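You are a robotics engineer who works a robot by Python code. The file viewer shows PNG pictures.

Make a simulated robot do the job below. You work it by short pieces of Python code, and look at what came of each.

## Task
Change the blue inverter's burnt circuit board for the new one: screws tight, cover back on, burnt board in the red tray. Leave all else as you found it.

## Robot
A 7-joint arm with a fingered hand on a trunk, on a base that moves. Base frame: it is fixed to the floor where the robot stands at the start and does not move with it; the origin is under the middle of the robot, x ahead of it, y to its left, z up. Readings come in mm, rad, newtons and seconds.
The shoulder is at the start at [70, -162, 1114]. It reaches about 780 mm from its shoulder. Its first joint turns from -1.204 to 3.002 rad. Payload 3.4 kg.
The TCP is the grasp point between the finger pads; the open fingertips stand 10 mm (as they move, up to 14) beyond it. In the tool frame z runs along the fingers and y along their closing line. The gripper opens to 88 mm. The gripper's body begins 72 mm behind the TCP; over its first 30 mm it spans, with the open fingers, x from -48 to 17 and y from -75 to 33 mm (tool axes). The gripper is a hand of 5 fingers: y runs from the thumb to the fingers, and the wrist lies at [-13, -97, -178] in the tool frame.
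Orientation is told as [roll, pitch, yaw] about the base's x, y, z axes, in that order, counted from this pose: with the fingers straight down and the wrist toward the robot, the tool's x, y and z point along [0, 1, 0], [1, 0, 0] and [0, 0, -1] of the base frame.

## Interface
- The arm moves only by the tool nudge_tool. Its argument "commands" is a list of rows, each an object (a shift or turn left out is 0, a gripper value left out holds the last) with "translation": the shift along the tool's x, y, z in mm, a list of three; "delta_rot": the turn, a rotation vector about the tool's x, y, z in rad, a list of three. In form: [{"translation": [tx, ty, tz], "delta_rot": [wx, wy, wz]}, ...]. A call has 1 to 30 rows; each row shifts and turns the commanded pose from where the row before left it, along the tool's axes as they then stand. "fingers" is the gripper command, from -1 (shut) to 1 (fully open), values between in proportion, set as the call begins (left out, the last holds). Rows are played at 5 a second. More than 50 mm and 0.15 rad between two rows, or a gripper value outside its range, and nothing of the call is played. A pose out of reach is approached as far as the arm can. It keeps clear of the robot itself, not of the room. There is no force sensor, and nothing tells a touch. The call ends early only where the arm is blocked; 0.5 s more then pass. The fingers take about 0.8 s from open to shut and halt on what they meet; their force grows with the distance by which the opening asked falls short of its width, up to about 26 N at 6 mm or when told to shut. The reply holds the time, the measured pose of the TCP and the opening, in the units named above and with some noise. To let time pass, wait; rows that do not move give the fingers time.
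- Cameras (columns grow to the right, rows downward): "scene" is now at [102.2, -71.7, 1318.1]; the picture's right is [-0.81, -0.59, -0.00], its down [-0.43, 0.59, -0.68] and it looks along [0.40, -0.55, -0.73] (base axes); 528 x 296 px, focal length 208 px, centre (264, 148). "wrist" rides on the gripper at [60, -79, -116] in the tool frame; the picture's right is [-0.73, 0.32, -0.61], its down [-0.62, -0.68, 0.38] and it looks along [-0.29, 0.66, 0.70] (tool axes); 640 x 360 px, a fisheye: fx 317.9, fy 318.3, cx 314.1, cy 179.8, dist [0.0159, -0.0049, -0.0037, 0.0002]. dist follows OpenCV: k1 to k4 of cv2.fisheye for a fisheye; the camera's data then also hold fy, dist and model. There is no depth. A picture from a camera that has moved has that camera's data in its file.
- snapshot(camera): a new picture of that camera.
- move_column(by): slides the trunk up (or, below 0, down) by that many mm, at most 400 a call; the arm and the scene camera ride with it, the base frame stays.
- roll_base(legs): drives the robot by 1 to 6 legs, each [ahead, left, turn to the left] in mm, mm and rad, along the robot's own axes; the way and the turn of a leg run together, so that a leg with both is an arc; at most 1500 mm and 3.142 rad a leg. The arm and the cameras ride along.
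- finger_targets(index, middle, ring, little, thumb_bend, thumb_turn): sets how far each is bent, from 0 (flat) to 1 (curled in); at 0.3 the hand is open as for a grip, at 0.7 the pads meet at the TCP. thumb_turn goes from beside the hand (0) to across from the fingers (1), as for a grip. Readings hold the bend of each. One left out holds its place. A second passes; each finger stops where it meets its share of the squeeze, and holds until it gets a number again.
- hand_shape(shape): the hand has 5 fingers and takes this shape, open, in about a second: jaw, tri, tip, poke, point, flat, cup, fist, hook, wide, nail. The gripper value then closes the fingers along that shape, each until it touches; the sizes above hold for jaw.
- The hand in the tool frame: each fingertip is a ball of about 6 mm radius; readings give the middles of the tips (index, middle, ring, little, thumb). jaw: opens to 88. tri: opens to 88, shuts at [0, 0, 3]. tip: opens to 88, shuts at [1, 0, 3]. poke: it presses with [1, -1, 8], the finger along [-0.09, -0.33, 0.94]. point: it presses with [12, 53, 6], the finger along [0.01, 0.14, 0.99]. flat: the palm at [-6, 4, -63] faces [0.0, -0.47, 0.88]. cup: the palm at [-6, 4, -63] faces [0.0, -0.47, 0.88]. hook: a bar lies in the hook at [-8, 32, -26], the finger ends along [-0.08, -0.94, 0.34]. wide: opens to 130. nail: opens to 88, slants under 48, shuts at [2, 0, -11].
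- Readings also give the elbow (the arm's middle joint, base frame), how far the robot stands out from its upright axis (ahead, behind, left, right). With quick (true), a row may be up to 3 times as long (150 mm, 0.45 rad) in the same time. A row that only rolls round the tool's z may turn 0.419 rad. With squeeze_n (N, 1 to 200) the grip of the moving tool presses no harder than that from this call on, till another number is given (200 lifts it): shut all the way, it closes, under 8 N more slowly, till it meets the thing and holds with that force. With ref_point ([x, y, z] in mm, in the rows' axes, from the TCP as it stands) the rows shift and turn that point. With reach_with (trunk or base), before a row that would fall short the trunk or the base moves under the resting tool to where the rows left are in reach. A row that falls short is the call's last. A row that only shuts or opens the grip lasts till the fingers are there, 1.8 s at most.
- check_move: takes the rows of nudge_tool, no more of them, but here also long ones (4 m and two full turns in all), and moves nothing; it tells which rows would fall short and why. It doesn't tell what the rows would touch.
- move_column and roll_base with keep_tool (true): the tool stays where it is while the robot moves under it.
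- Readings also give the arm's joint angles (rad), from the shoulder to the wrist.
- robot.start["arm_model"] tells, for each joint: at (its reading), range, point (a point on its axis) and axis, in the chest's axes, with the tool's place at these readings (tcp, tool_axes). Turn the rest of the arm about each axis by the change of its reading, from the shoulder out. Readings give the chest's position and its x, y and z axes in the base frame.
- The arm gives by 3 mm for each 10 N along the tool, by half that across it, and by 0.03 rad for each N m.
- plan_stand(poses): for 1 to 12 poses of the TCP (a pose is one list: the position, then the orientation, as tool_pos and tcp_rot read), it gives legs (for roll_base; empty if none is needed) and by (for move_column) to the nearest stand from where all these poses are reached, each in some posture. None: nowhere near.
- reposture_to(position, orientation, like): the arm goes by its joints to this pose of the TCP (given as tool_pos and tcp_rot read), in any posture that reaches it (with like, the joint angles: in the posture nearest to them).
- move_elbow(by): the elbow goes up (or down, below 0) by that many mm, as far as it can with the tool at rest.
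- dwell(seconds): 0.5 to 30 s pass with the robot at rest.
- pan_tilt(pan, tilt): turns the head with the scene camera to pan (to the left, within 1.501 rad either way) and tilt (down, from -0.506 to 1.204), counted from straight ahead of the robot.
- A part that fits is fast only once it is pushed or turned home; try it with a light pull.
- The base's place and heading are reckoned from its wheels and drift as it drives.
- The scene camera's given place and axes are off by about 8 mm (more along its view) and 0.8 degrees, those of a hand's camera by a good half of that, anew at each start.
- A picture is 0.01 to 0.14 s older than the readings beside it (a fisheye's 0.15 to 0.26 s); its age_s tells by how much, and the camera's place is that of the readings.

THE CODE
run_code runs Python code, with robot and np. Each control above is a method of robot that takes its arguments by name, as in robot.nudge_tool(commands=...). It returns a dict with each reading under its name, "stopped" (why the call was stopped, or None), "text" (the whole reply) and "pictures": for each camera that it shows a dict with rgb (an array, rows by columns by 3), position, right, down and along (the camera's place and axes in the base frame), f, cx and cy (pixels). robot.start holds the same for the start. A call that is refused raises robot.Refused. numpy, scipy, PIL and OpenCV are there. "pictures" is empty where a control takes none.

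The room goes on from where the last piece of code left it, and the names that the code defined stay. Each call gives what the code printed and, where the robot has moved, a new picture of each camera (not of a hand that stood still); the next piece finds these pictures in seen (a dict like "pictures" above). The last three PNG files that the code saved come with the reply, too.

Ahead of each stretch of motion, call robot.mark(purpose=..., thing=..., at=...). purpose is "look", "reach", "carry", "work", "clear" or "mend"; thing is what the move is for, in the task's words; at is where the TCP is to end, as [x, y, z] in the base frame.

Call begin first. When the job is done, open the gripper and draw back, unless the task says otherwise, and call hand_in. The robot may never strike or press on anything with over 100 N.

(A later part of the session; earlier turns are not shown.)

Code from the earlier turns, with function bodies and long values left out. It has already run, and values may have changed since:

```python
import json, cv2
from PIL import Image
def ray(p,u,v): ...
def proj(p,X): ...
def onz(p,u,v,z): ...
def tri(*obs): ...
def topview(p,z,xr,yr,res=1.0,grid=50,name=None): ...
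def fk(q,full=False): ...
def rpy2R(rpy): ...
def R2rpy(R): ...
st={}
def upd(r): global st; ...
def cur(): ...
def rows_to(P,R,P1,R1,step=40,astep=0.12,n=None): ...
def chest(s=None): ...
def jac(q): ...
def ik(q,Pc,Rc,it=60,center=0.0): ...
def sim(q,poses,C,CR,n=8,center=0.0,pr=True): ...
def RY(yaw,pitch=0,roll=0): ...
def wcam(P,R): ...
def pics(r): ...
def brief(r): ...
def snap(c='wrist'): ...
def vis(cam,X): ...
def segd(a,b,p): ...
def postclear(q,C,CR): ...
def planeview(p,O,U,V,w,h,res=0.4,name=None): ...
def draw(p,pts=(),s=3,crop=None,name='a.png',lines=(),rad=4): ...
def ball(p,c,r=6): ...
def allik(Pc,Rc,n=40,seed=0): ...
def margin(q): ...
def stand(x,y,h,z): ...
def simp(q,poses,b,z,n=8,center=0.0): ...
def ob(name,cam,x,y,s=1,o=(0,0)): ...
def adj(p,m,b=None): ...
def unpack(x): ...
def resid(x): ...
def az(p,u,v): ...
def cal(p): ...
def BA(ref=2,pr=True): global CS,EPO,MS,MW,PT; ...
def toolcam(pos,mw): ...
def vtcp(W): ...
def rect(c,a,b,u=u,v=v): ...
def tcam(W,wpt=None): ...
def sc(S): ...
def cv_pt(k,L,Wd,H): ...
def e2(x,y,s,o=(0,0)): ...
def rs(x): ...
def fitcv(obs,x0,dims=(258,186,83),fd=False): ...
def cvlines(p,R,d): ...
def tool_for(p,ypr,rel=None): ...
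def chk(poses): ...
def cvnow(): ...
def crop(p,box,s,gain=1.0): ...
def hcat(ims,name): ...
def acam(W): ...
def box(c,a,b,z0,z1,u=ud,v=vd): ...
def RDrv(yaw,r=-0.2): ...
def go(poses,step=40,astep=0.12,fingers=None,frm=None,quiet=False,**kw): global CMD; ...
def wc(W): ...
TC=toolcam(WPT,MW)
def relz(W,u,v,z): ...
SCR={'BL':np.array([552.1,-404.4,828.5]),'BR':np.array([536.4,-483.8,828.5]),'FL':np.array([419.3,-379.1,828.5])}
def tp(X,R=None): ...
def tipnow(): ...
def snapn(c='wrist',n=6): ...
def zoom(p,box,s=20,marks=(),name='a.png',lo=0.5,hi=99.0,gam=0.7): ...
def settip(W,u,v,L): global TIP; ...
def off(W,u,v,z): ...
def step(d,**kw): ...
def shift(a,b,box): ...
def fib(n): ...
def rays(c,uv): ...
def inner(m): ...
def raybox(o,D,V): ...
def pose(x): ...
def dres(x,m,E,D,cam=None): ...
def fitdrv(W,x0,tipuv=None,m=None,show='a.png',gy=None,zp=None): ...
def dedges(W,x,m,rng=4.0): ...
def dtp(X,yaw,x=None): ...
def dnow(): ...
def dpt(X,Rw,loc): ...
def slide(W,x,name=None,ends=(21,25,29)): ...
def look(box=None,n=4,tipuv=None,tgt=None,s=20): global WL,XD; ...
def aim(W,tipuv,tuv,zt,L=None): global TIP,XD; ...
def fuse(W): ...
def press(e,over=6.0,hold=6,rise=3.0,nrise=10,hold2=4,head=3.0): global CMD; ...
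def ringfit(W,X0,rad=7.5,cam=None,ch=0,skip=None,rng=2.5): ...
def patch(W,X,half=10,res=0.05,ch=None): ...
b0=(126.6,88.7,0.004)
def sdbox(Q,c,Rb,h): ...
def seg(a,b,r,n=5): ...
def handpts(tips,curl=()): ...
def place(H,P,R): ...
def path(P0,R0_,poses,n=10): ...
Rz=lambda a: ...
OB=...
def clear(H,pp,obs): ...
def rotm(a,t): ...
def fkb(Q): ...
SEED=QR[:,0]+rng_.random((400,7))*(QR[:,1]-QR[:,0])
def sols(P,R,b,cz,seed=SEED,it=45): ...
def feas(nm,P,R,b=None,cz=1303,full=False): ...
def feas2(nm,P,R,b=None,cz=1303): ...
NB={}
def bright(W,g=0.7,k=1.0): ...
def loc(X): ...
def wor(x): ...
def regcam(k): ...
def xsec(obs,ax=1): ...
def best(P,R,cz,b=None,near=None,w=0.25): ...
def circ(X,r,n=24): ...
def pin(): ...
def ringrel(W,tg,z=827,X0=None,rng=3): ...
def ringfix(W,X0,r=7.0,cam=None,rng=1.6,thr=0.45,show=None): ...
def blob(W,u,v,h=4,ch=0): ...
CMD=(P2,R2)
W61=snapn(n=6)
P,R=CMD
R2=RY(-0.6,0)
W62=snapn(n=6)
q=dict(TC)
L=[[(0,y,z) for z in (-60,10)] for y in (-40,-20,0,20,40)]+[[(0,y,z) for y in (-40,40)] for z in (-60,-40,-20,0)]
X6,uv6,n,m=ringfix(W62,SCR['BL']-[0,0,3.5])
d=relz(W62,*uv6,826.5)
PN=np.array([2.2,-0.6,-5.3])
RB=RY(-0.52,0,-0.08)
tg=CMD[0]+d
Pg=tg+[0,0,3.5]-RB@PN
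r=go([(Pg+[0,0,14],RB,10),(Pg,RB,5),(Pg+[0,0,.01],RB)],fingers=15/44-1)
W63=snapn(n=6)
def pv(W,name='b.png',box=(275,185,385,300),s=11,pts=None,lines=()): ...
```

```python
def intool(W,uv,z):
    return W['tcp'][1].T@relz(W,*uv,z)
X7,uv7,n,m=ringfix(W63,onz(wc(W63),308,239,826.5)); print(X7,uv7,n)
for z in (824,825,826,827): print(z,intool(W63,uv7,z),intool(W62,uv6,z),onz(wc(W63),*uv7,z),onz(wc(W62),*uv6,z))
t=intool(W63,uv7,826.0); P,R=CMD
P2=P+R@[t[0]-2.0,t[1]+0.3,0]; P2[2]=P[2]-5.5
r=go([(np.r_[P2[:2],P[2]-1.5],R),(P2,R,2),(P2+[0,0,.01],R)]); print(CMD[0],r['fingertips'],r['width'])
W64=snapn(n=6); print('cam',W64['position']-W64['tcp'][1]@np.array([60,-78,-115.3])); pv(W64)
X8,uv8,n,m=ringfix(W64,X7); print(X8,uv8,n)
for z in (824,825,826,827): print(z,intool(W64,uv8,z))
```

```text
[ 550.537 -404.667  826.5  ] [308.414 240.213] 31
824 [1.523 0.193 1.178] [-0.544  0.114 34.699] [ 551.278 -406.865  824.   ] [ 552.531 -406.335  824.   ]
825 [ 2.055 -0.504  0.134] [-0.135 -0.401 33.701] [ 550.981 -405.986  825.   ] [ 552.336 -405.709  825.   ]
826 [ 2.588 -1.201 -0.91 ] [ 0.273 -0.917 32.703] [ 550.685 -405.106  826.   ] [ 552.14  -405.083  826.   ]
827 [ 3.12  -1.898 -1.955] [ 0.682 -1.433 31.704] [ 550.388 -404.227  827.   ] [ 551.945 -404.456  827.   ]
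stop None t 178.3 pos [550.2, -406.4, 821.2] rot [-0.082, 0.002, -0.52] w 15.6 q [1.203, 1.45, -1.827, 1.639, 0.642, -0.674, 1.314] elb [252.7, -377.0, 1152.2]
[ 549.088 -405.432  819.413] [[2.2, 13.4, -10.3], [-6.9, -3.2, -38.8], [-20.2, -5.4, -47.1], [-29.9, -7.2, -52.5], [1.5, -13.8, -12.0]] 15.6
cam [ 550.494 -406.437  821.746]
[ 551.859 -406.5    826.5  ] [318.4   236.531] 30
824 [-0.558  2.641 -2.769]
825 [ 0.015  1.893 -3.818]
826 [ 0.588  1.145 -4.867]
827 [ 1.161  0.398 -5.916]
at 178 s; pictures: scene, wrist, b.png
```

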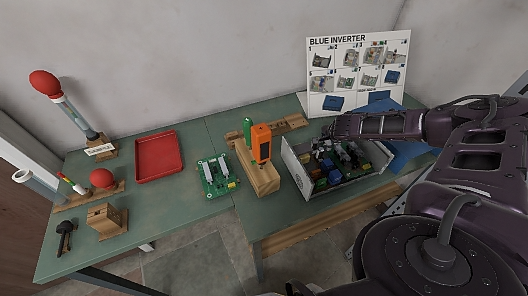

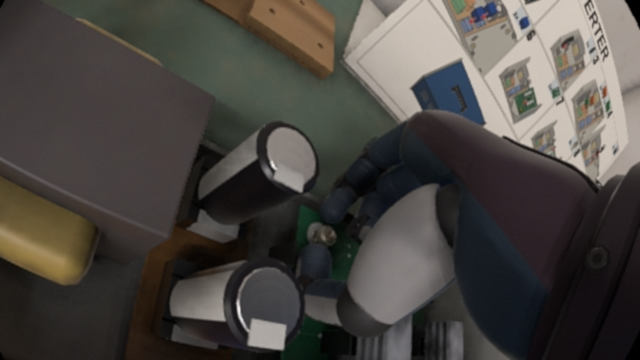

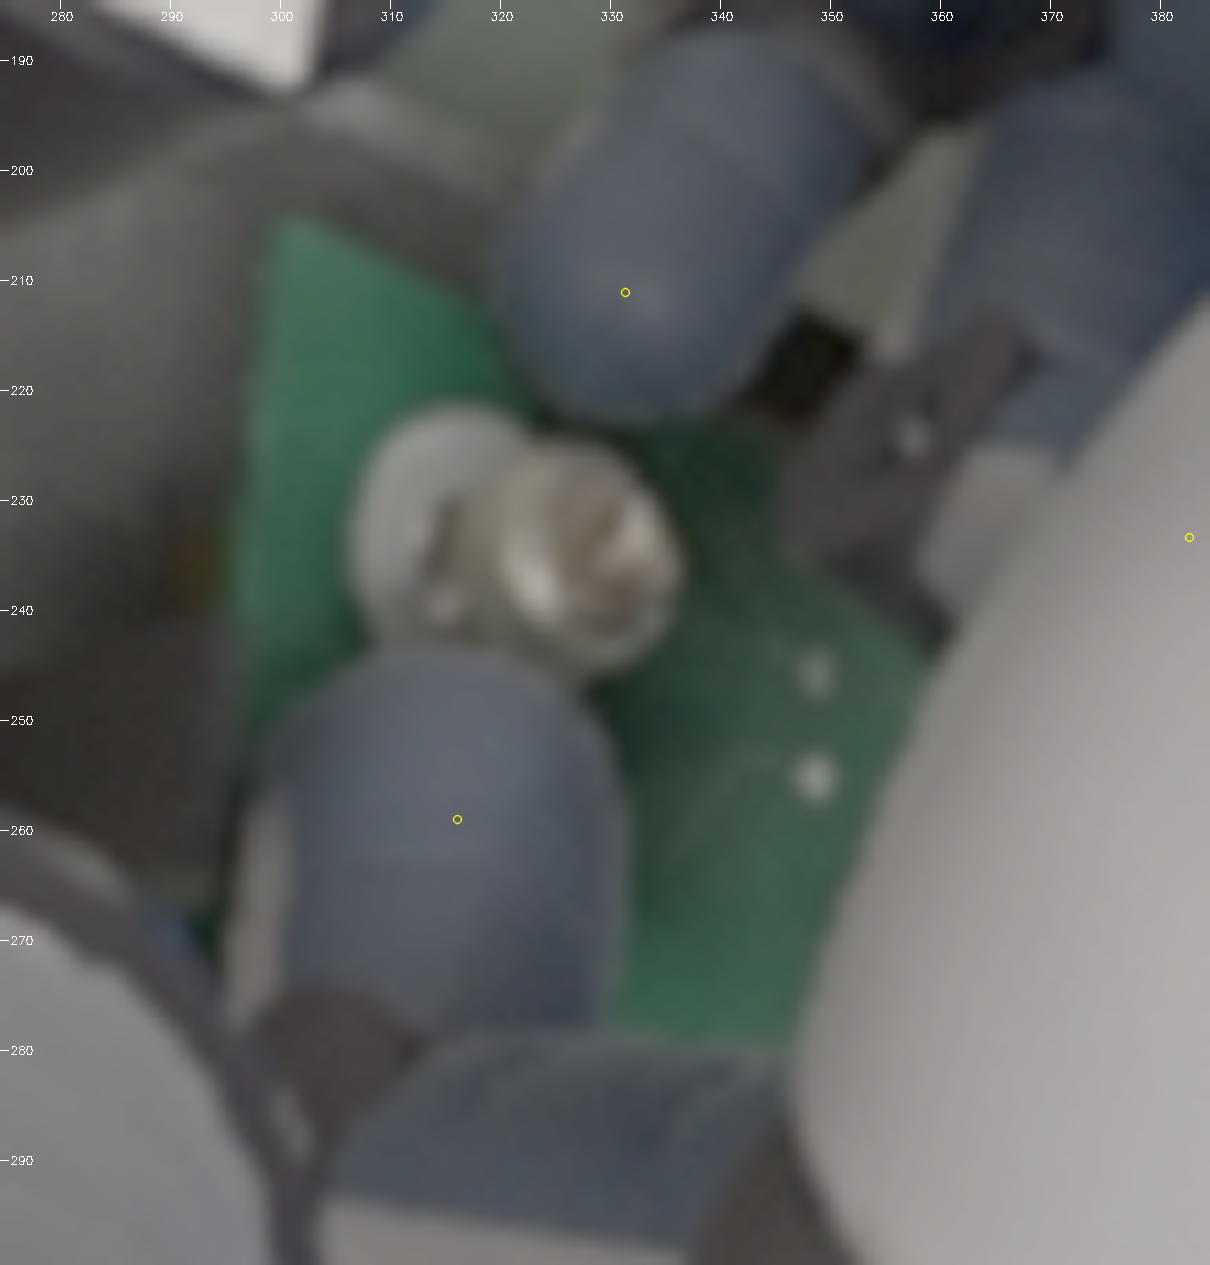

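```python
P,R=CMD; P2=P+R@[-0.9,0.6,0]; P2[2]=P[2]
r=go([(P2,R)])
r=upd(robot.nudge_tool(commands=[{},{},{}],fingers=-1,squeeze_n=5)); brief(r); print(r['fingertips'],r['width'])
W65=snapn(n=4); a=pv(W65,None,(285,195,355,280))
robot.mark(purpose="carry", thing="back-left screw to the parking block", at=[709,-385,815])
r=go([(P2+[0,0,8],R,4),(P2+[0,0,32],R,8),(P2+[0,0,32.01],R)]); print(r['fingertips'],r['width'])
W66=snapn(n=6); b=pv(W66,None,(265,195,355,280)); Image.fromarray(np.hstack([a,b])).save('b.png')
```

```text
stop None t 179.0 pos [549.1, -406.3, 821.3] rot [-0.08, -0.002, -0.521] w 15.4 q [1.203, 1.45, -1.827, 1.641, 0.641, -0.67, 1.316] elb [252.7, -377.0, 1152.2]
stop None t 180.8 pos [550.9, -407.0, 820.4] rot [-0.08, 0.0, -0.521] w 6.1 q [1.203, 1.45, -1.826, 1.637, 0.646, -0.67, 1.311] elb [252.7, -377.0, 1152.2]
[[3.2, 7.2, -11.0], [-7.2, -2.3, -47.8], [-20.8, -4.9, -54.0], [-30.0, -6.1, -56.8], [2.3, -9.2, -12.6]] 6.1
stop None t 182.5 pos [550.8, -407.4, 851.2] rot [-0.08, 0.0, -0.521] w 1.3 q [1.253, 1.506, -1.78, 1.702, 0.728, -0.74, 1.203] elb [241.3, -380.2, 1160.3]
[[3.0, 5.1, -10.0], [-6.8, -2.8, -45.8], [-21.7, -4.6, -52.2], [-31.3, -5.6, -57.2], [2.2, -8.8, -12.3]] 1.3
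at 183 s; pictures: scene, wrist, b.png
```

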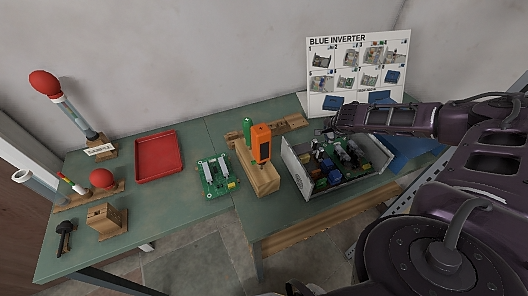

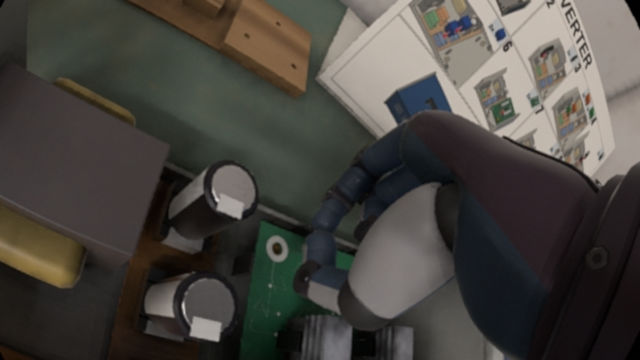

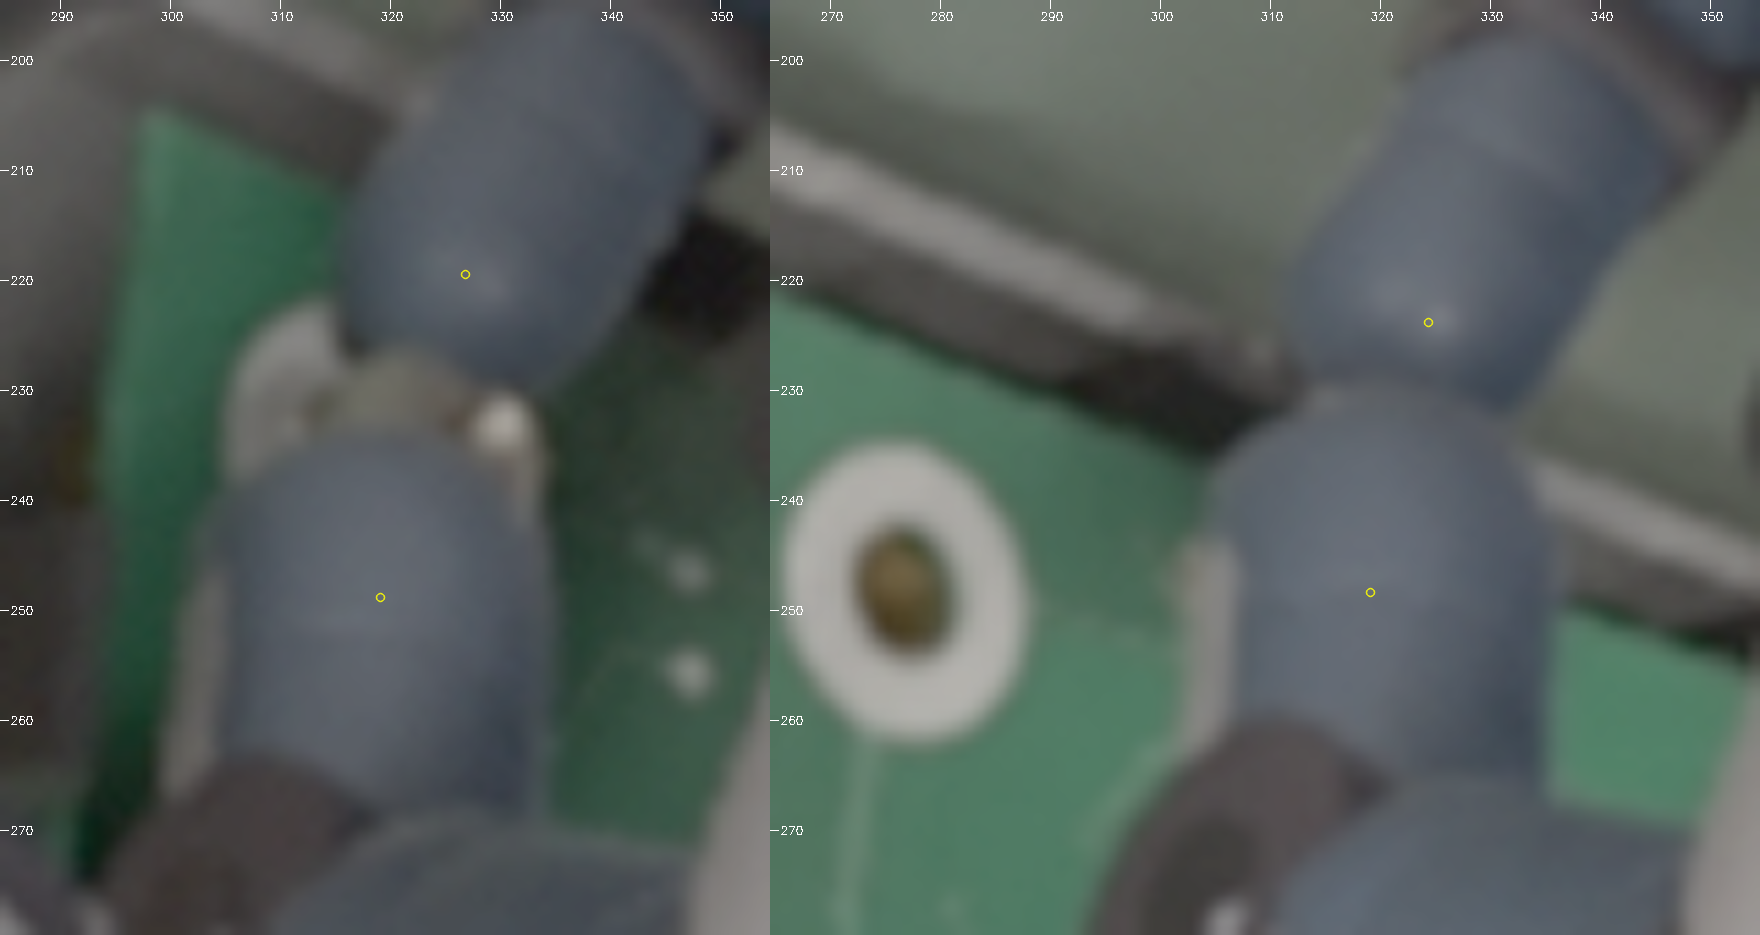

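```python
W66=snapn(n=12)
mk=[proj(TC,(2.6,-1.8,z)) for z in (-12,-8,-4,0,4,8,12)]; print(np.round(mk,1))
a=zoom(W66,(290,220,340,265),18,(),None,lo=1,hi=99,gam=0.8); b=zoom(W66,(290,220,340,265),18,mk,None,lo=1,hi=99,gam=0.8)
Image.fromarray(np.hstack([a,b])).save('a.png')
zoom(W66,(260,228,295,268),24,(),'b.png',lo=1,hi=99,gam=0.7)
S=snapn('scene',6); zoom(S,(305,105,365,160),16,(),'c.png');
```

```text
[[323.1 235.1]
 [317.4 237.4]
 [312.  239.6]
 [306.8 241.7]
 [301.8 243.7]
 [297.  245.6]
 [292.4 247.4]]
at 183 s; pictures: a.png, b.png, c.png
```

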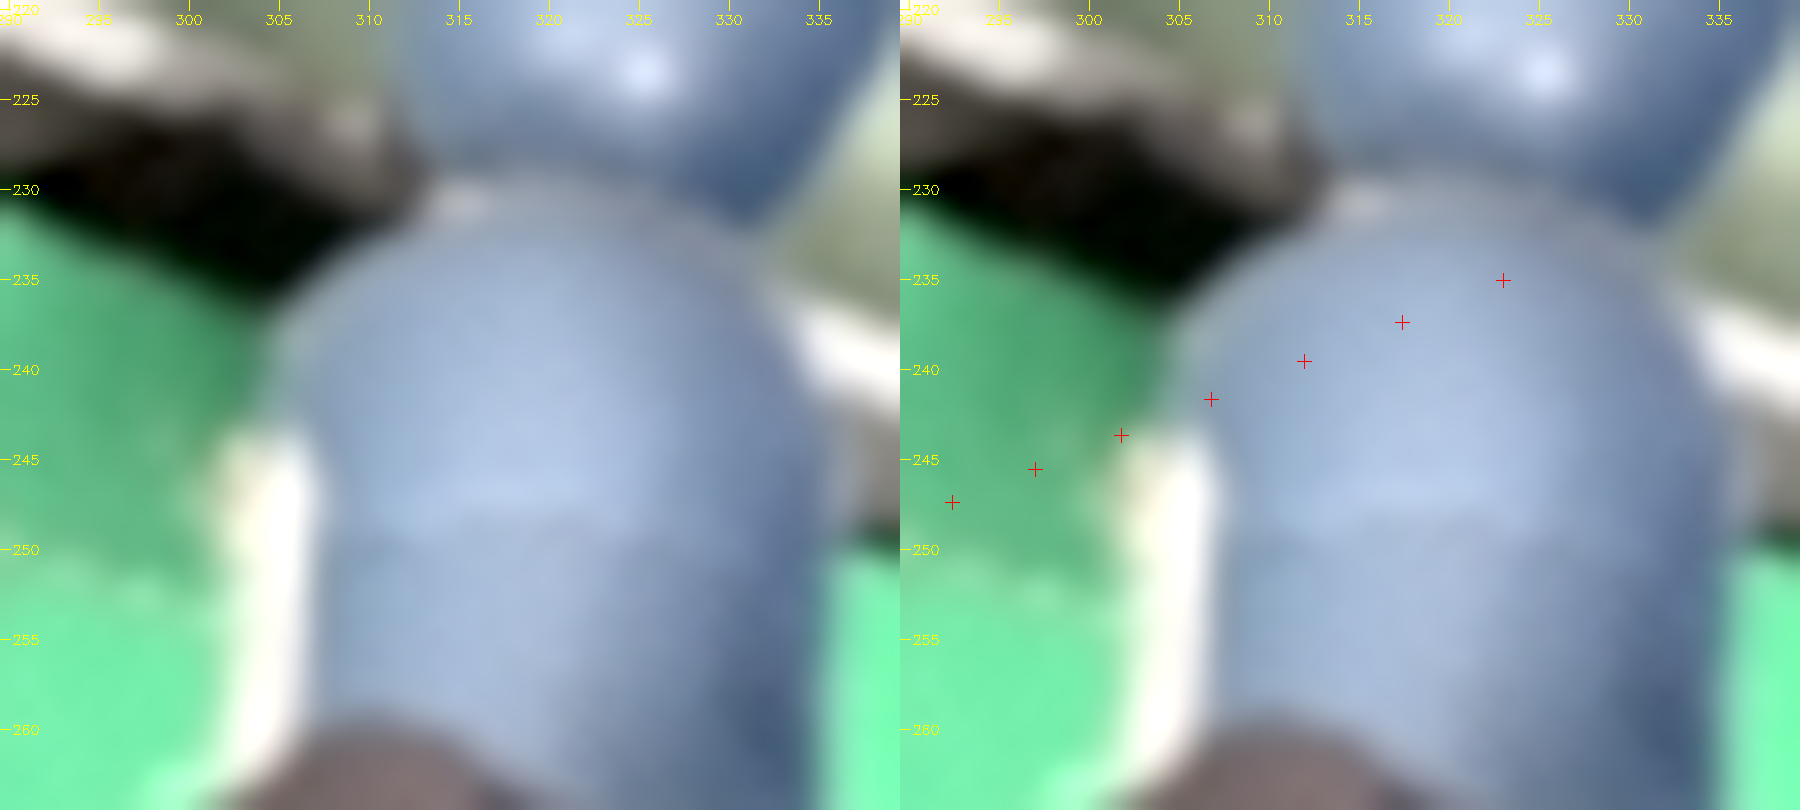

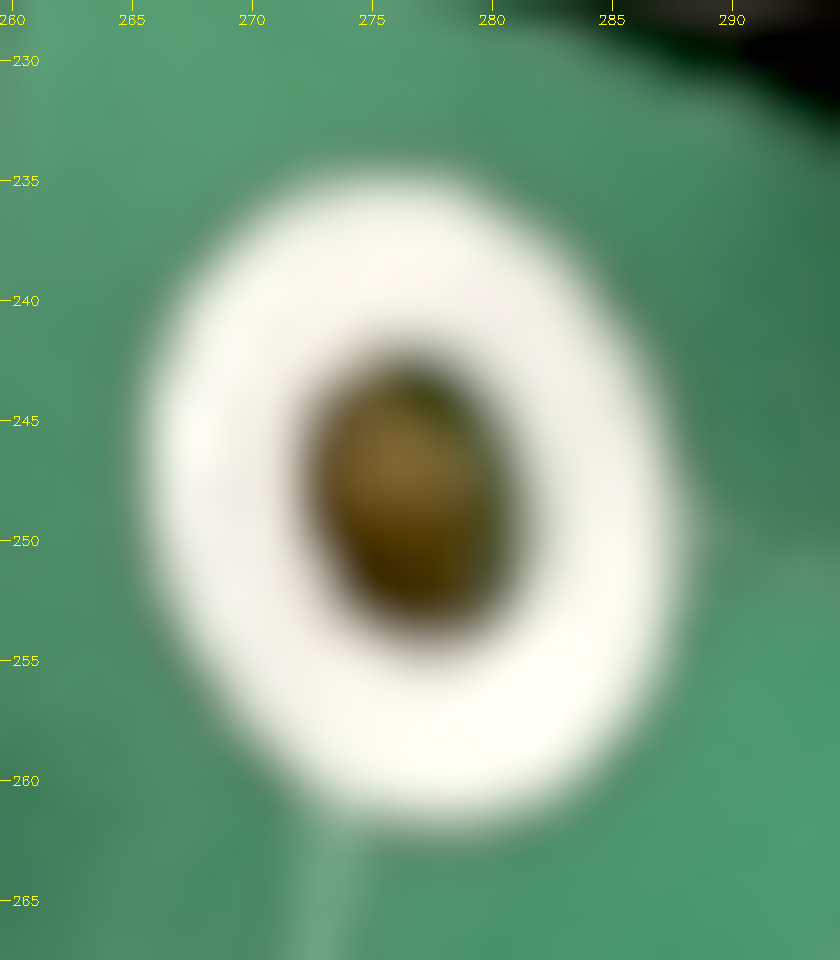

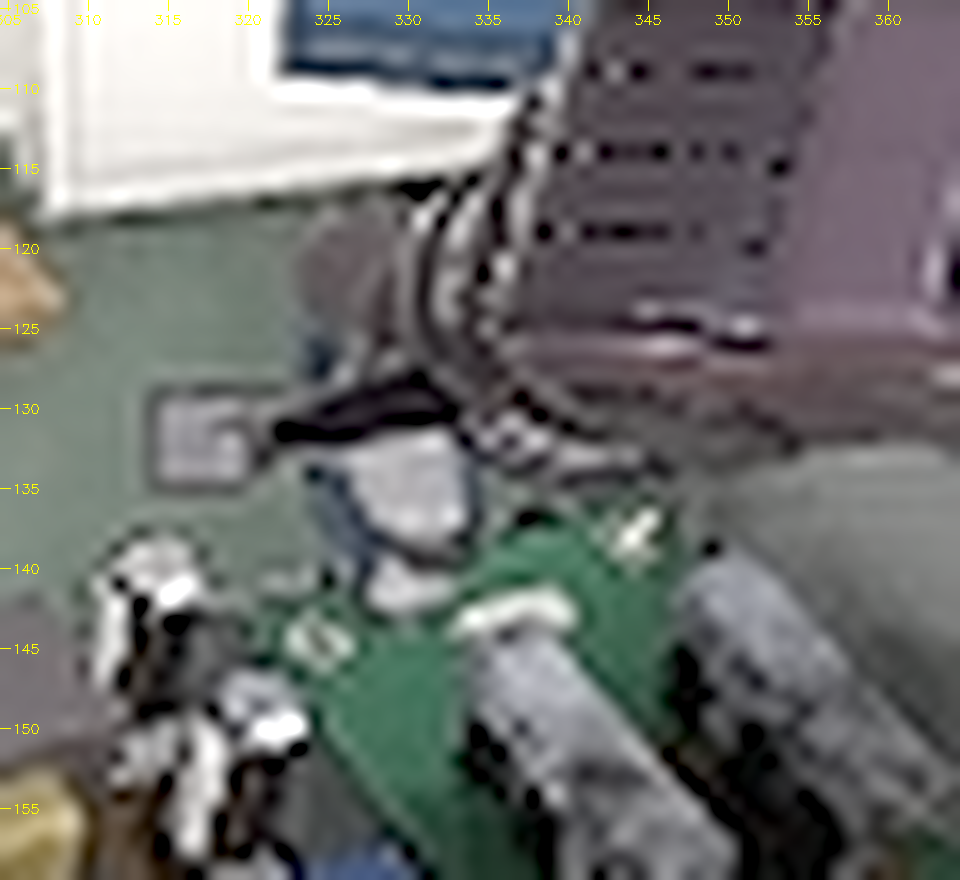

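```python
def nailpts():
    H=seg((2,7,-11),(4,22,-23),6.5)+seg((4,22,-23),(7,33,-42),8)+seg((7,33,-42),(8,22,-62),10)
    H+=seg((2,-10,-12),(2,-31,-17),7)+seg((2,-31,-17),(0,-36,-42),10)+seg((0,-36,-42),(0,-30,-80),15)
    for xx,dz in ((-8,0),(-22,-4),(-35,-11)): H+=seg((xx,22,-58+dz),(xx,30,-22+dz),9)+seg((xx,30,-22+dz),(xx,6,-17+dz),7.5)+seg((xx,6,-17+dz),(xx,-4,-42+dz),7)
    for xx in (-36,-15,6): H+=seg((xx,20,-62),(xx,-65,-108),12,8)
    H+=[(60,-79,-116,18),(66,-90,-130,18),(-13,-97,-178,45),(-13,-80,-140,35)]
    return np.array(H)
HN=nailpts()
def armclear(qs,cz,b=None,obs=None,rad=(55,45)):
    C,CR=stand(*(b or b0),cz); out={}
    for k,o in (obs or OB).items():
        d=1e9
        for q_ in qs:
            W_=fk(q_,True)[2]@CR.T+C
            for (i,j),r_ in zip(((1,3),(3,5)),rad): d=min(d,(sdbox(np.linspace(W_[i],W_[j],12),*o)-r_).min())
        out[k]=round(float(d))
    return out
def simq(q,pp,cz,b=None):
    C,CR=stand(*(b or b0),cz); qs=[]; me=0
    for P_,R_ in pp:
        q,ep,er=ik(q,CR.T@(P_-C),CR.T@R_,it=25); qs.append(q); me=max(me,ep)
    return qs,me
TIPS=np.array([1.1,-2.8,3.7]); RN=RY(-0.46,0,-0.04); cz=st['chest position'][2]
Ph=NB['BL']+[0,0,16]-RN@TIPS
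poses=[(np.array([585,-395,905.]),RY(-0.5,0,-0.06)),(np.array([690,-320,950.]),RY(-0.4,0,-0.05)),(np.array([750,-170,955.]),RY(-0.3,0,-0.04)),(np.array([742,-40,925.]),RY(-0.4,0,-0.04)),(Ph+[2,0,45],RN),(Ph,RN)]
pp=path(*CMD,poses); clear(HN,pp,OB)
qs,me=simq(np.array(st['joint angles']),pp,cz); print(me,armclear(qs,cz)); print(np.round(qs[9::10],2)); chk(poses+[(Ph-[0,0,22],RN)])
```

```text
drv 64.4 at step 16 pt [  66.  -90. -130.   18.]
   slide 130.7 at step 0 pt [  66.  -90. -130.   18.]
   blk 81.9 at step 59 pt [-35.  30. -33.   9.]
   man 36.6 at step 27 pt [  0. -36. -42.  15.]
   lpl 68.5 at step 0 pt [  60.  -79. -116.   18.]
0.024766894285780997 {'drv': 4, 'slide': 100, 'blk': 143, 'man': 71, 'lpl': 131}
[[ 1.36  1.48 -1.7   1.68  0.9  -0.86  1.02]
 [ 1.48  1.16 -1.63  1.48  1.01 -1.01  0.91]
 [ 1.49  0.81 -1.62  1.43  0.95 -1.13  1.08]
 [ 1.44  0.52 -1.65  1.45  0.82 -1.34  1.46]
 [ 1.36  0.42 -1.68  1.41  0.75 -1.37  1.61]
 [ 1.28  0.39 -1.71  1.33  0.68 -1.3   1.64]]
every row is in reach
fingertips at the last pose, as now bent (base frame): [[731.0, -3.0, 821.0], [720.0, -7.0, 858.0], [712.0, -19.0, 864.0], [707.0, -27.0, 870.0], [719.0, 2.0, 823.0]]
at 183 s; pictures: scene, wrist
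```

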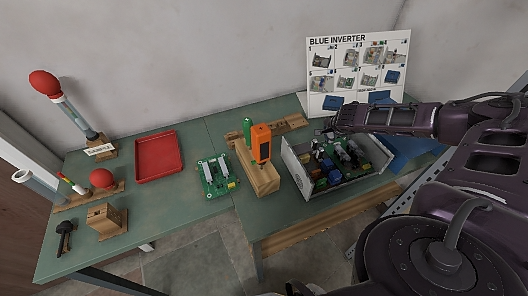

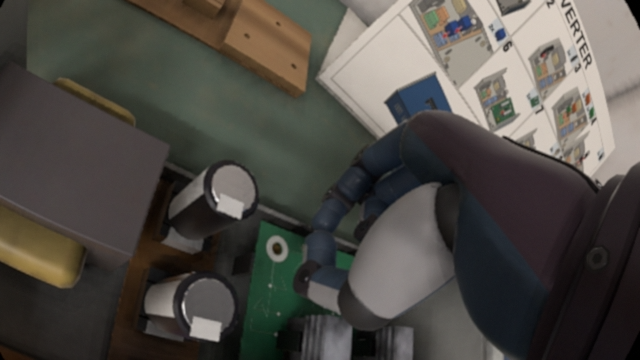

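```python
def worst(P_,R_,cz,b=None,obs=('drv','man')):
    Q,W_,m=sols(P_,R_,b or b0,cz,seed=SEED[:200]); k=(Q[:,5]<0)&(Q[:,2]<0.6); out=[]
    for W1 in W_[k]:
        d=min((sdbox(np.linspace(W1[i],W1[j],12),*OB[o])-r_).min() for o in obs for (i,j),r_ in zip(((1,3),(3,5)),(50,42))); out.append((d,W1[3,2]))
    out=np.array(out); return (out[:,0].min().round(),out[out[:,0].argmin(),1].round(),out[:,1].min().round(),out[:,1].max().round(),m[k].max().round(2)) if len(out) else None
poses=[(np.array([690,-320,975.]),RY(-0.4,0,-0.05)),(np.array([745,-170,975.]),RY(-0.35,0,-0.04)),(np.array([742,-40,940.]),RY(-0.4,0,-0.04)),(Ph+[2,0,45],RN),(Ph,RN),(Ph-[0,0,22],RN)]
for cz_ in (1260,1300):
    print(cz_,[worst(p_,R_,cz_) for p_,R_ in poses])
pp=path(CMD[0]+[0,0,118],CMD[1],poses); clear(HN,pp,OB)
qs,me=simq(np.array(st['joint angles']),pp,1300); print(me,armclear(qs,1300)); print(np.round(qs[9::10],2))
```

```text
1260 [(np.float64(97.0), np.float64(1061.0), np.float64(1061.0), np.float64(1351.0), np.float64(0.59)), (np.float64(44.0), np.float64(1061.0), np.float64(1061.0), np.float64(1317.0), np.float64(0.5)), (np.float64(57.0), np.float64(1133.0), np.float64(1039.0), np.float64(1300.0), np.float64(0.4)), (np.float64(30.0), np.float64(1095.0), np.float64(1019.0), np.float64(1250.0), np.float64(0.36)), (np.float64(24.0), np.float64(1085.0), np.float64(1015.0), np.float64(1208.0), np.float64(0.43)), (np.float64(26.0), np.float64(1098.0), np.float64(1017.0), np.float64(1186.0), np.float64(0.43))]
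1300 [(np.float64(60.0), np.float64(1072.0), np.float64(1070.0), np.float64(1322.0), np.float64(0.65)), (np.float64(41.0), np.float64(1073.0), np.float64(1073.0), np.float64(1329.0), np.float64(0.53)), (np.float64(49.0), np.float64(1091.0), np.float64(1065.0), np.float64(1307.0), np.float64(0.42)), (np.float64(48.0), np.float64(1105.0), np.float64(1057.0), np.float64(1252.0), np.float64(0.42)), (np.float64(45.0), np.float64(1105.0), np.float64(1059.0), np.float64(1208.0), np.float64(0.46)), (np.float64(49.0), np.float64(1111.0), np.float64(1064.0), np.float64(1183.0), np.float64(0.52))]
   drv 81.3 at step 22 pt [ -13.  -80. -140.   35.]
   slide 131.9 at step 59 pt [ -36.  -65. -108.   12.]
   blk 80.7 at step 59 pt [-36.  20. -62.  12.]
   man 36.9 at step 17 pt [  0. -36. -42.  15.]
   lpl 98.6 at step 7 pt [  2. -31. -17.  10.]
0.02030748903747086 {'drv': 51, 'slide': 117, 'blk': 148, 'man': 99, 'lpl': 205}
[[ 1.33  1.08 -1.74  1.36  0.9  -0.78  1.06]
 [ 1.34  0.75 -1.71  1.33  0.81 -0.98  1.26]
 [ 1.27  0.45 -1.72  1.27  0.69 -1.16  1.53]
 [ 1.15  0.29 -1.74  1.1   0.61 -1.14  1.66]
 [ 1.07  0.22 -1.76  0.91  0.57 -1.02  1.66]
 [ 1.03  0.16 -1.77  0.78  0.57 -0.94  1.64]]
at 183 s; pictures: none, as the robot has not moved
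```

```python
robot.mark(purpose="carry", thing="back-left screw to its hole in the new board", at=[725,-2,812])
r=upd(robot.move_column(by=118)); brief(r); print(r['chest position']); CMD=(CMD[0]+[0,0,118],CMD[1])
r=go([(*poses[0],45),(*poses[1],45),(*poses[2],45),(*poses[3],35),(*poses[4],15),(Ph+[0,0,.01],RN)]); print(r['fingertips'],r['width'])
W67=snapn(n=8); pv(W67,box=(255,205,355,290),s=13)
X,uv,n,m=ringfix(W67,NB['BL'],rng=3); print(X,uv,n,m,intool(W67,uv,813.5))
```

```text
stop None t 184.4 pos [549.0, -407.9, 968.9] rot [-0.08, 0.0, -0.521] w 1.3 q [1.295, 1.508, -1.819, 1.703, 0.733, -0.74, 1.201] elb [239.2, -379.0, 1277.3]
[127.0, 86.2, 1298.8]
stop None t 188.5 pos [727.5, -6.3, 835.1] rot [-0.036, 0.001, -0.458] w 0.2 q [1.093, 0.216, -1.808, 0.923, 0.602, -1.007, 1.681] elb [467.9, -110.9, 1150.8]
[[4.0, 3.3, -9.6], [-6.9, -1.8, -45.7], [-20.8, -3.5, -51.5], [-31.4, -5.8, -55.2], [2.3, -7.4, -11.9]] 0.2
[723.902  -2.687 813.5  ] [280.663 256.829] 72 0.04075996288968753 [ 2.052 -4.861 21.545]
at 189 s; pictures: scene, wrist, b.png
```

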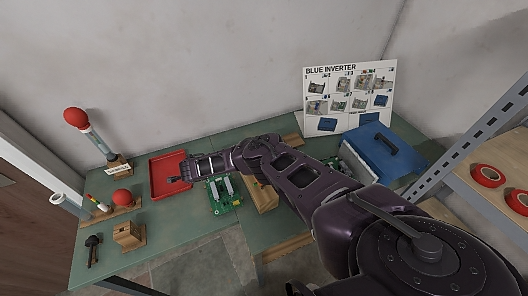

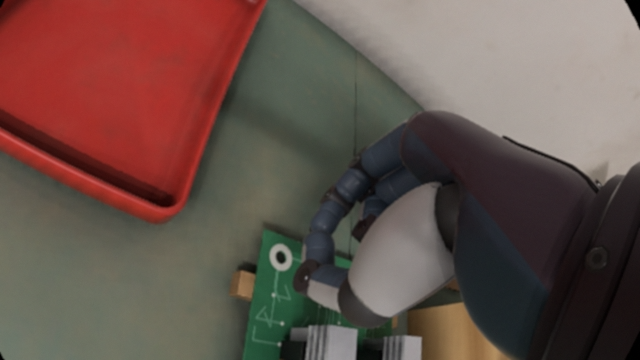

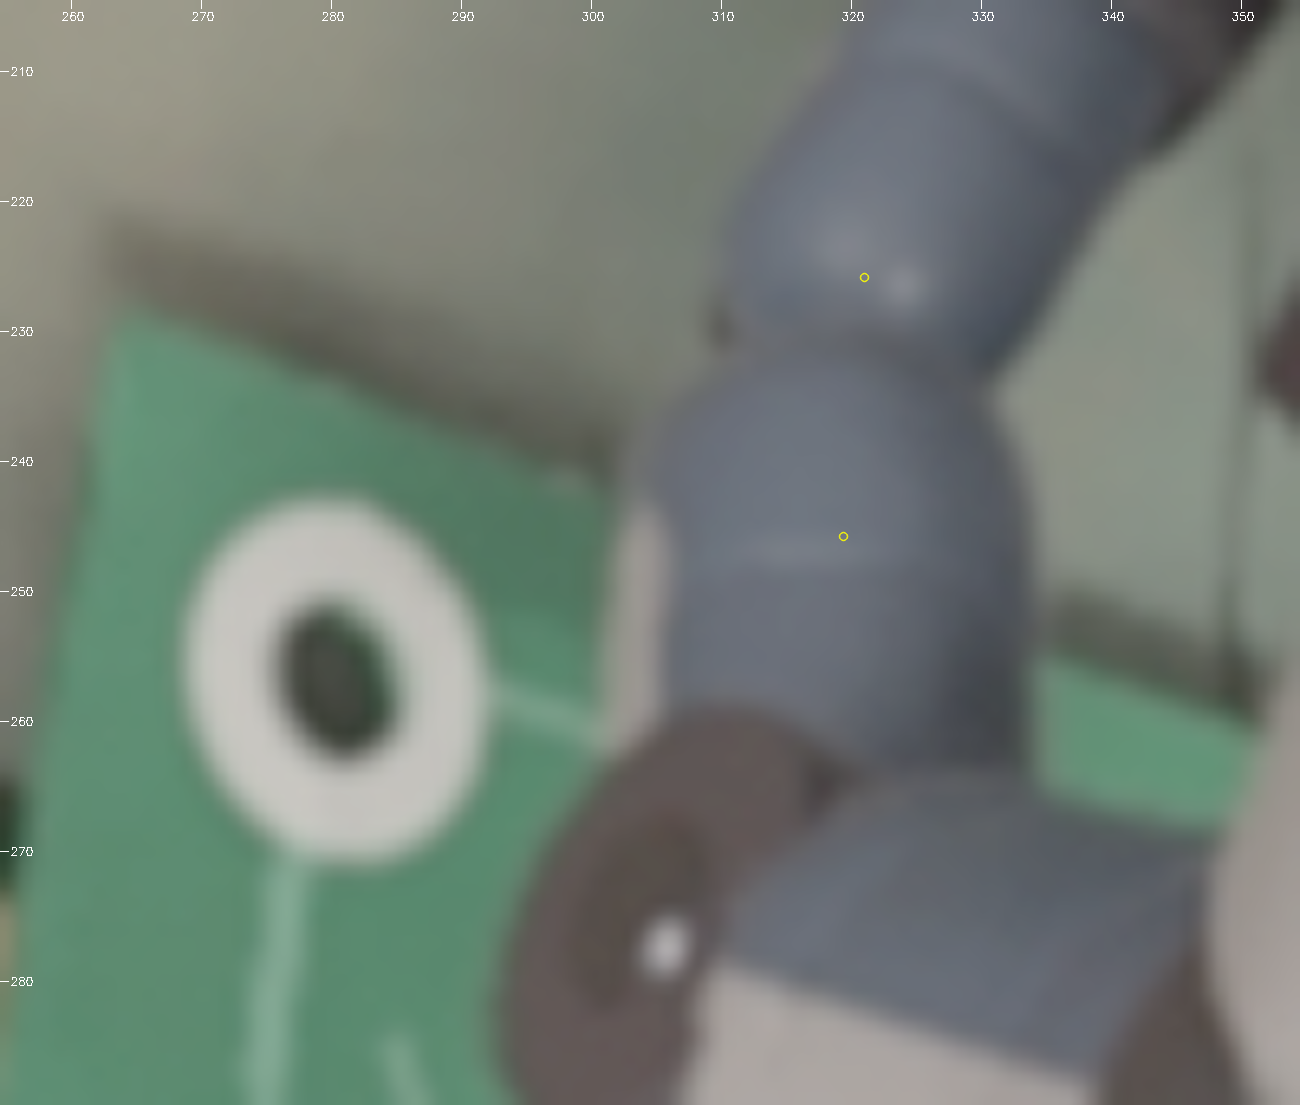

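```python
W67=snapn(n=12)
a=zoom(W67,(290,218,340,263),18,(),None,lo=1,hi=99,gam=0.8); b=zoom(W66,(290,218,340,263),18,(),None,lo=1,hi=99,gam=0.8)
Image.fromarray(np.hstack([b,a])).save('a.png')
S2=snapn('scene',8); Image.fromarray(cv2.resize(bright(S2,0.8)['rgb'][110:230,150:400],None,fx=7,fy=7,interpolation=cv2.INTER_LANCZOS4)).save('b.png')
Image.fromarray(cv2.resize(bright(W67,0.8)['rgb'],None,fx=2.5,fy=2.5,interpolation=cv2.INTER_CUBIC)).save('c.png')
```

```text
at 189 s; pictures: a.png, b.png, c.png
```

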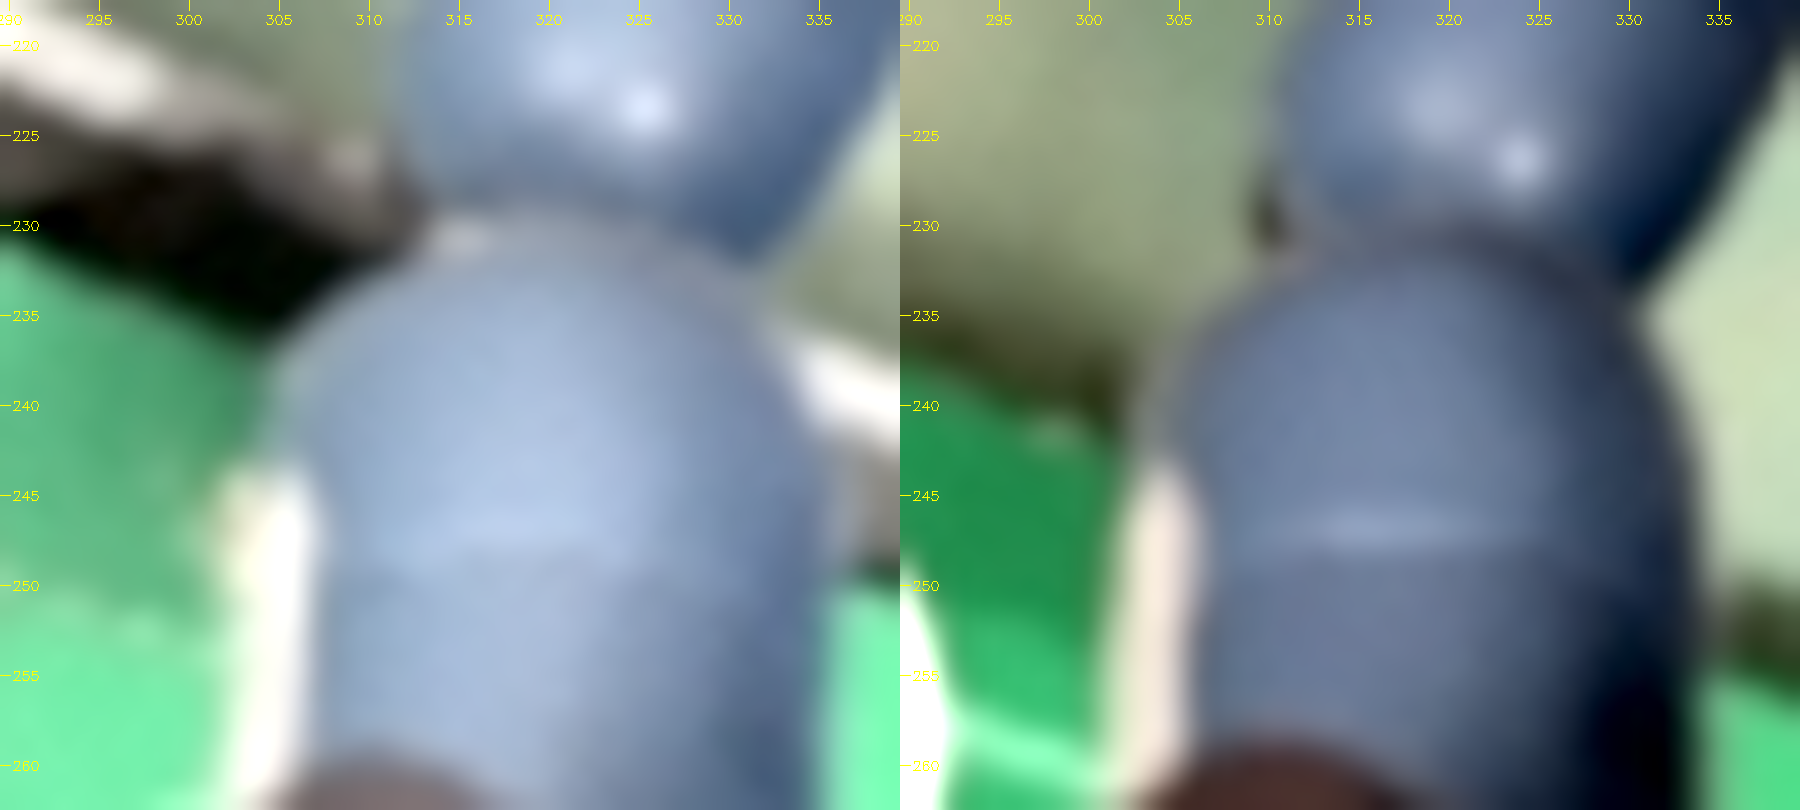

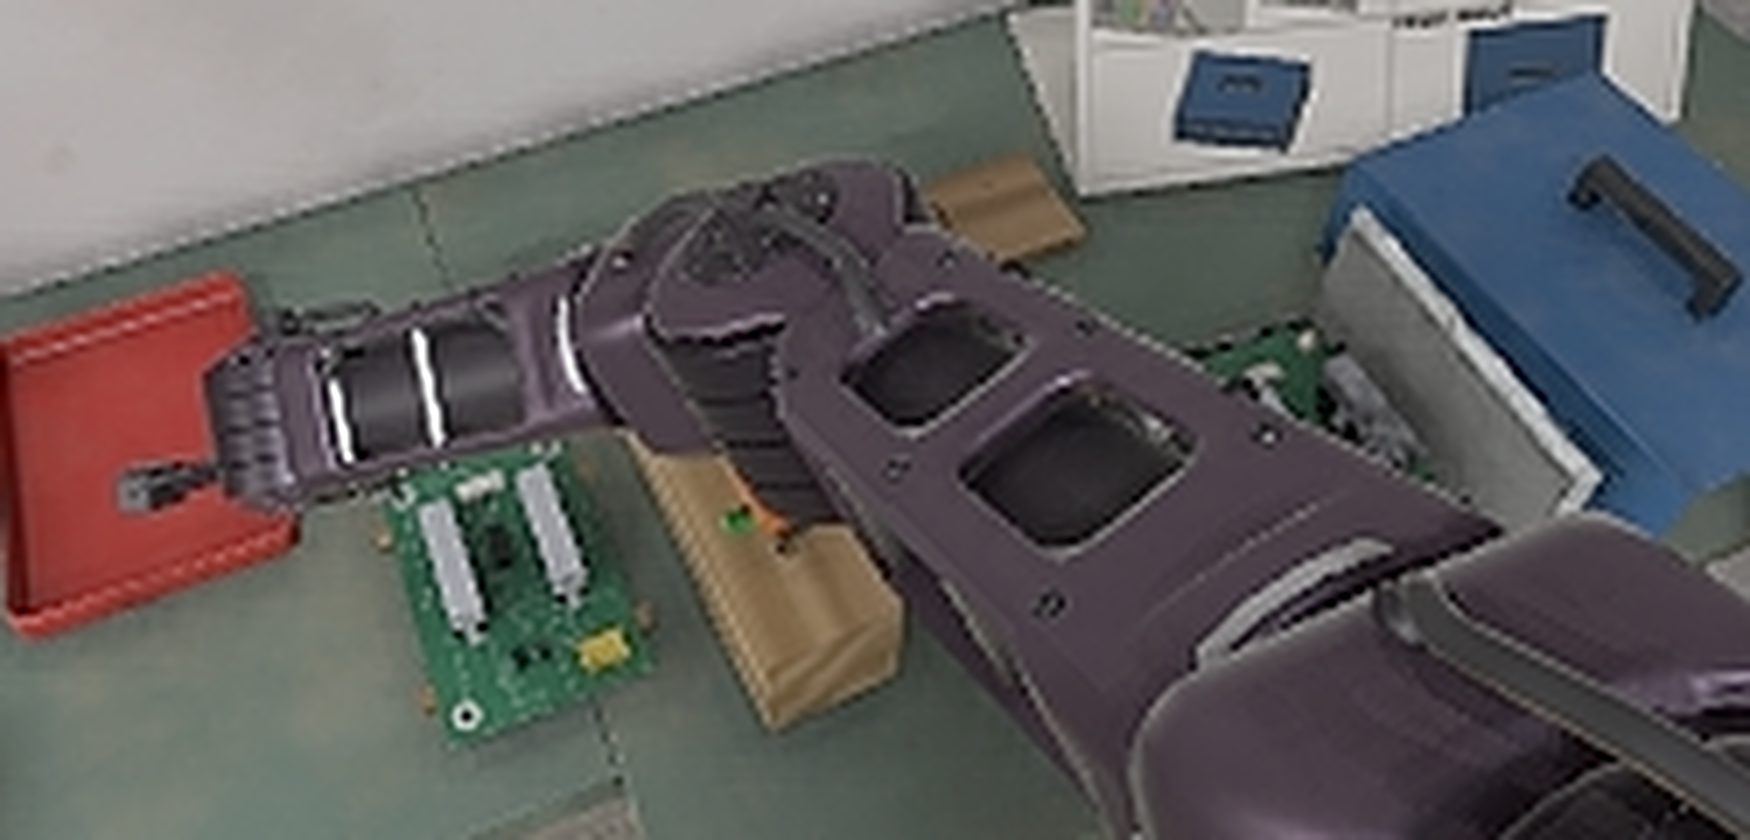

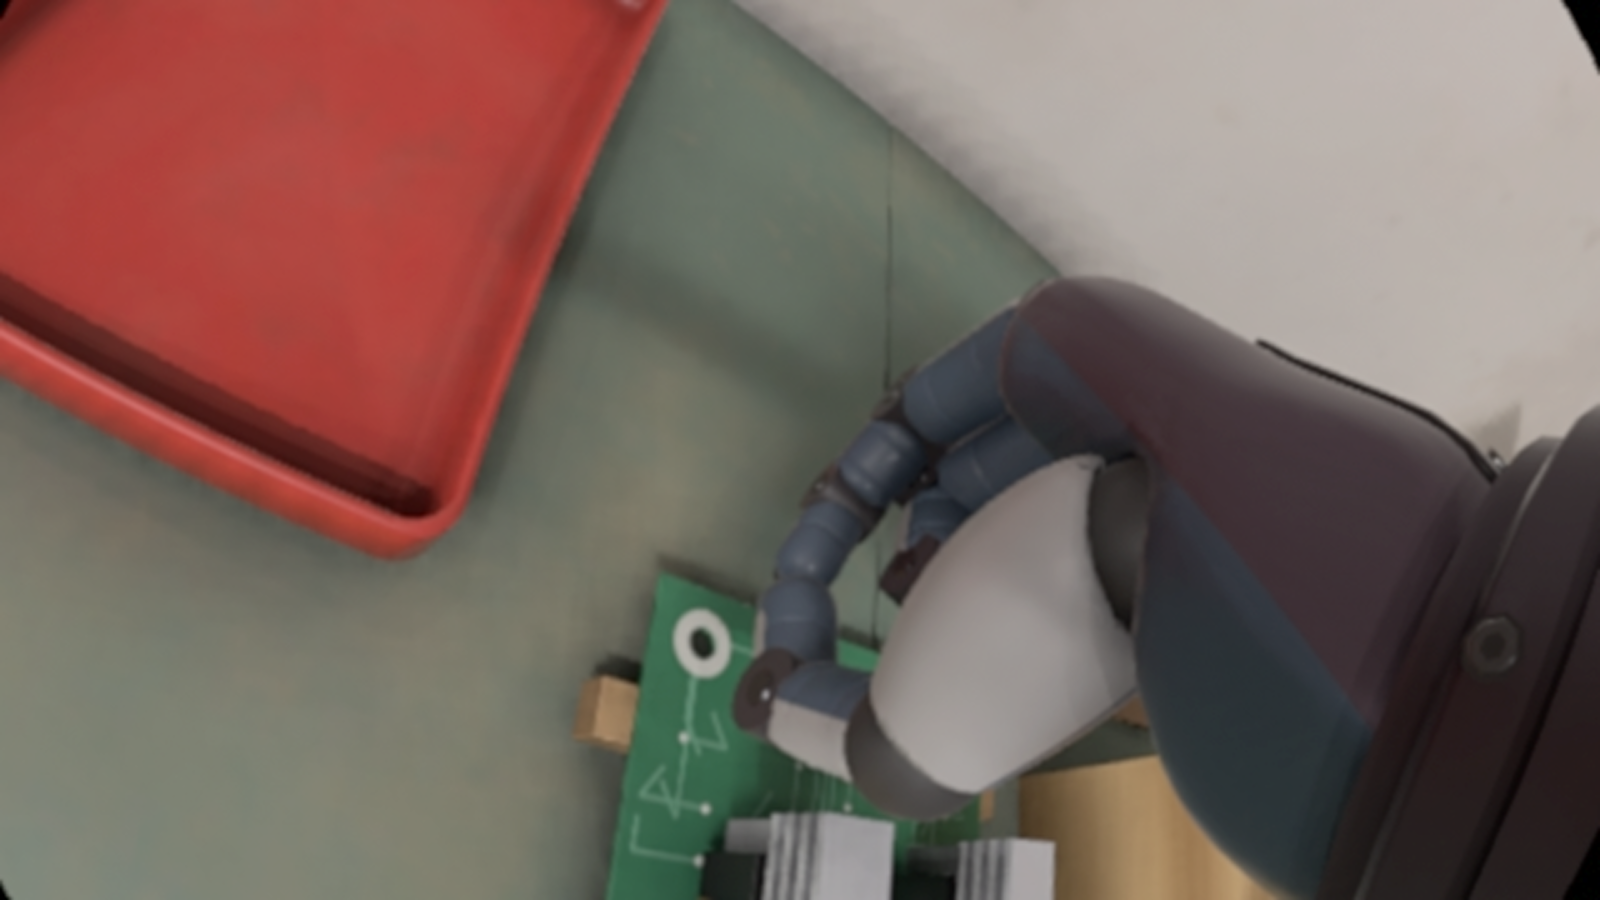

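```python
print(st['bend'])
t=intool(W67,uv,813.5); P,R=CMD
P2=P+R@(t-np.array([1.4,-1.8,6.8]))
r=go([(P2+[0,0,7],R,9),(P2,R,7)],squeeze_n=2); print(CMD[0],r['fingertips'],r['width'])
W68=snapn(n=4)
r=upd(robot.nudge_tool(commands=[{},{},{}],fingers=5/44-1)); brief(r); print(r['fingertips'],r['width'])
W69=snapn(n=8)
Image.fromarray(np.hstack([pv(W,None,(280,205,350,280),12) for W in (W68,W69)])).save('b.png')
```

```text
[0.76, 0.98, 0.99, 1.0, 0.53, 1.0]
stop None t 189.4 pos [726.0, -5.5, 818.7] rot [-0.036, 0.001, -0.458] w 0.2 q [1.059, 0.188, -1.806, 0.855, 0.586, -0.97, 1.681] elb [462.0, -101.4, 1142.1]
[724.196  -3.794 818.492] [[3.0, 4.2, -10.0], [-6.7, -2.4, -45.2], [-20.4, -4.9, -51.4], [-30.1, -6.1, -56.4], [3.5, -7.9, -11.8]] 0.2
stop None t 190.6 pos [726.2, -5.3, 818.7] rot [-0.036, 0.001, -0.458] w 3.5 q [1.059, 0.187, -1.806, 0.855, 0.586, -0.97, 1.681] elb [464.3, -101.2, 1142.1]
[[2.9, 6.1, -10.2], [-6.7, -2.4, -45.2], [-20.4, -4.9, -51.4], [-29.9, -5.9, -55.3], [2.5, -9.8, -11.2]] 3.5
at 191 s; pictures: scene, wrist, b.png
```

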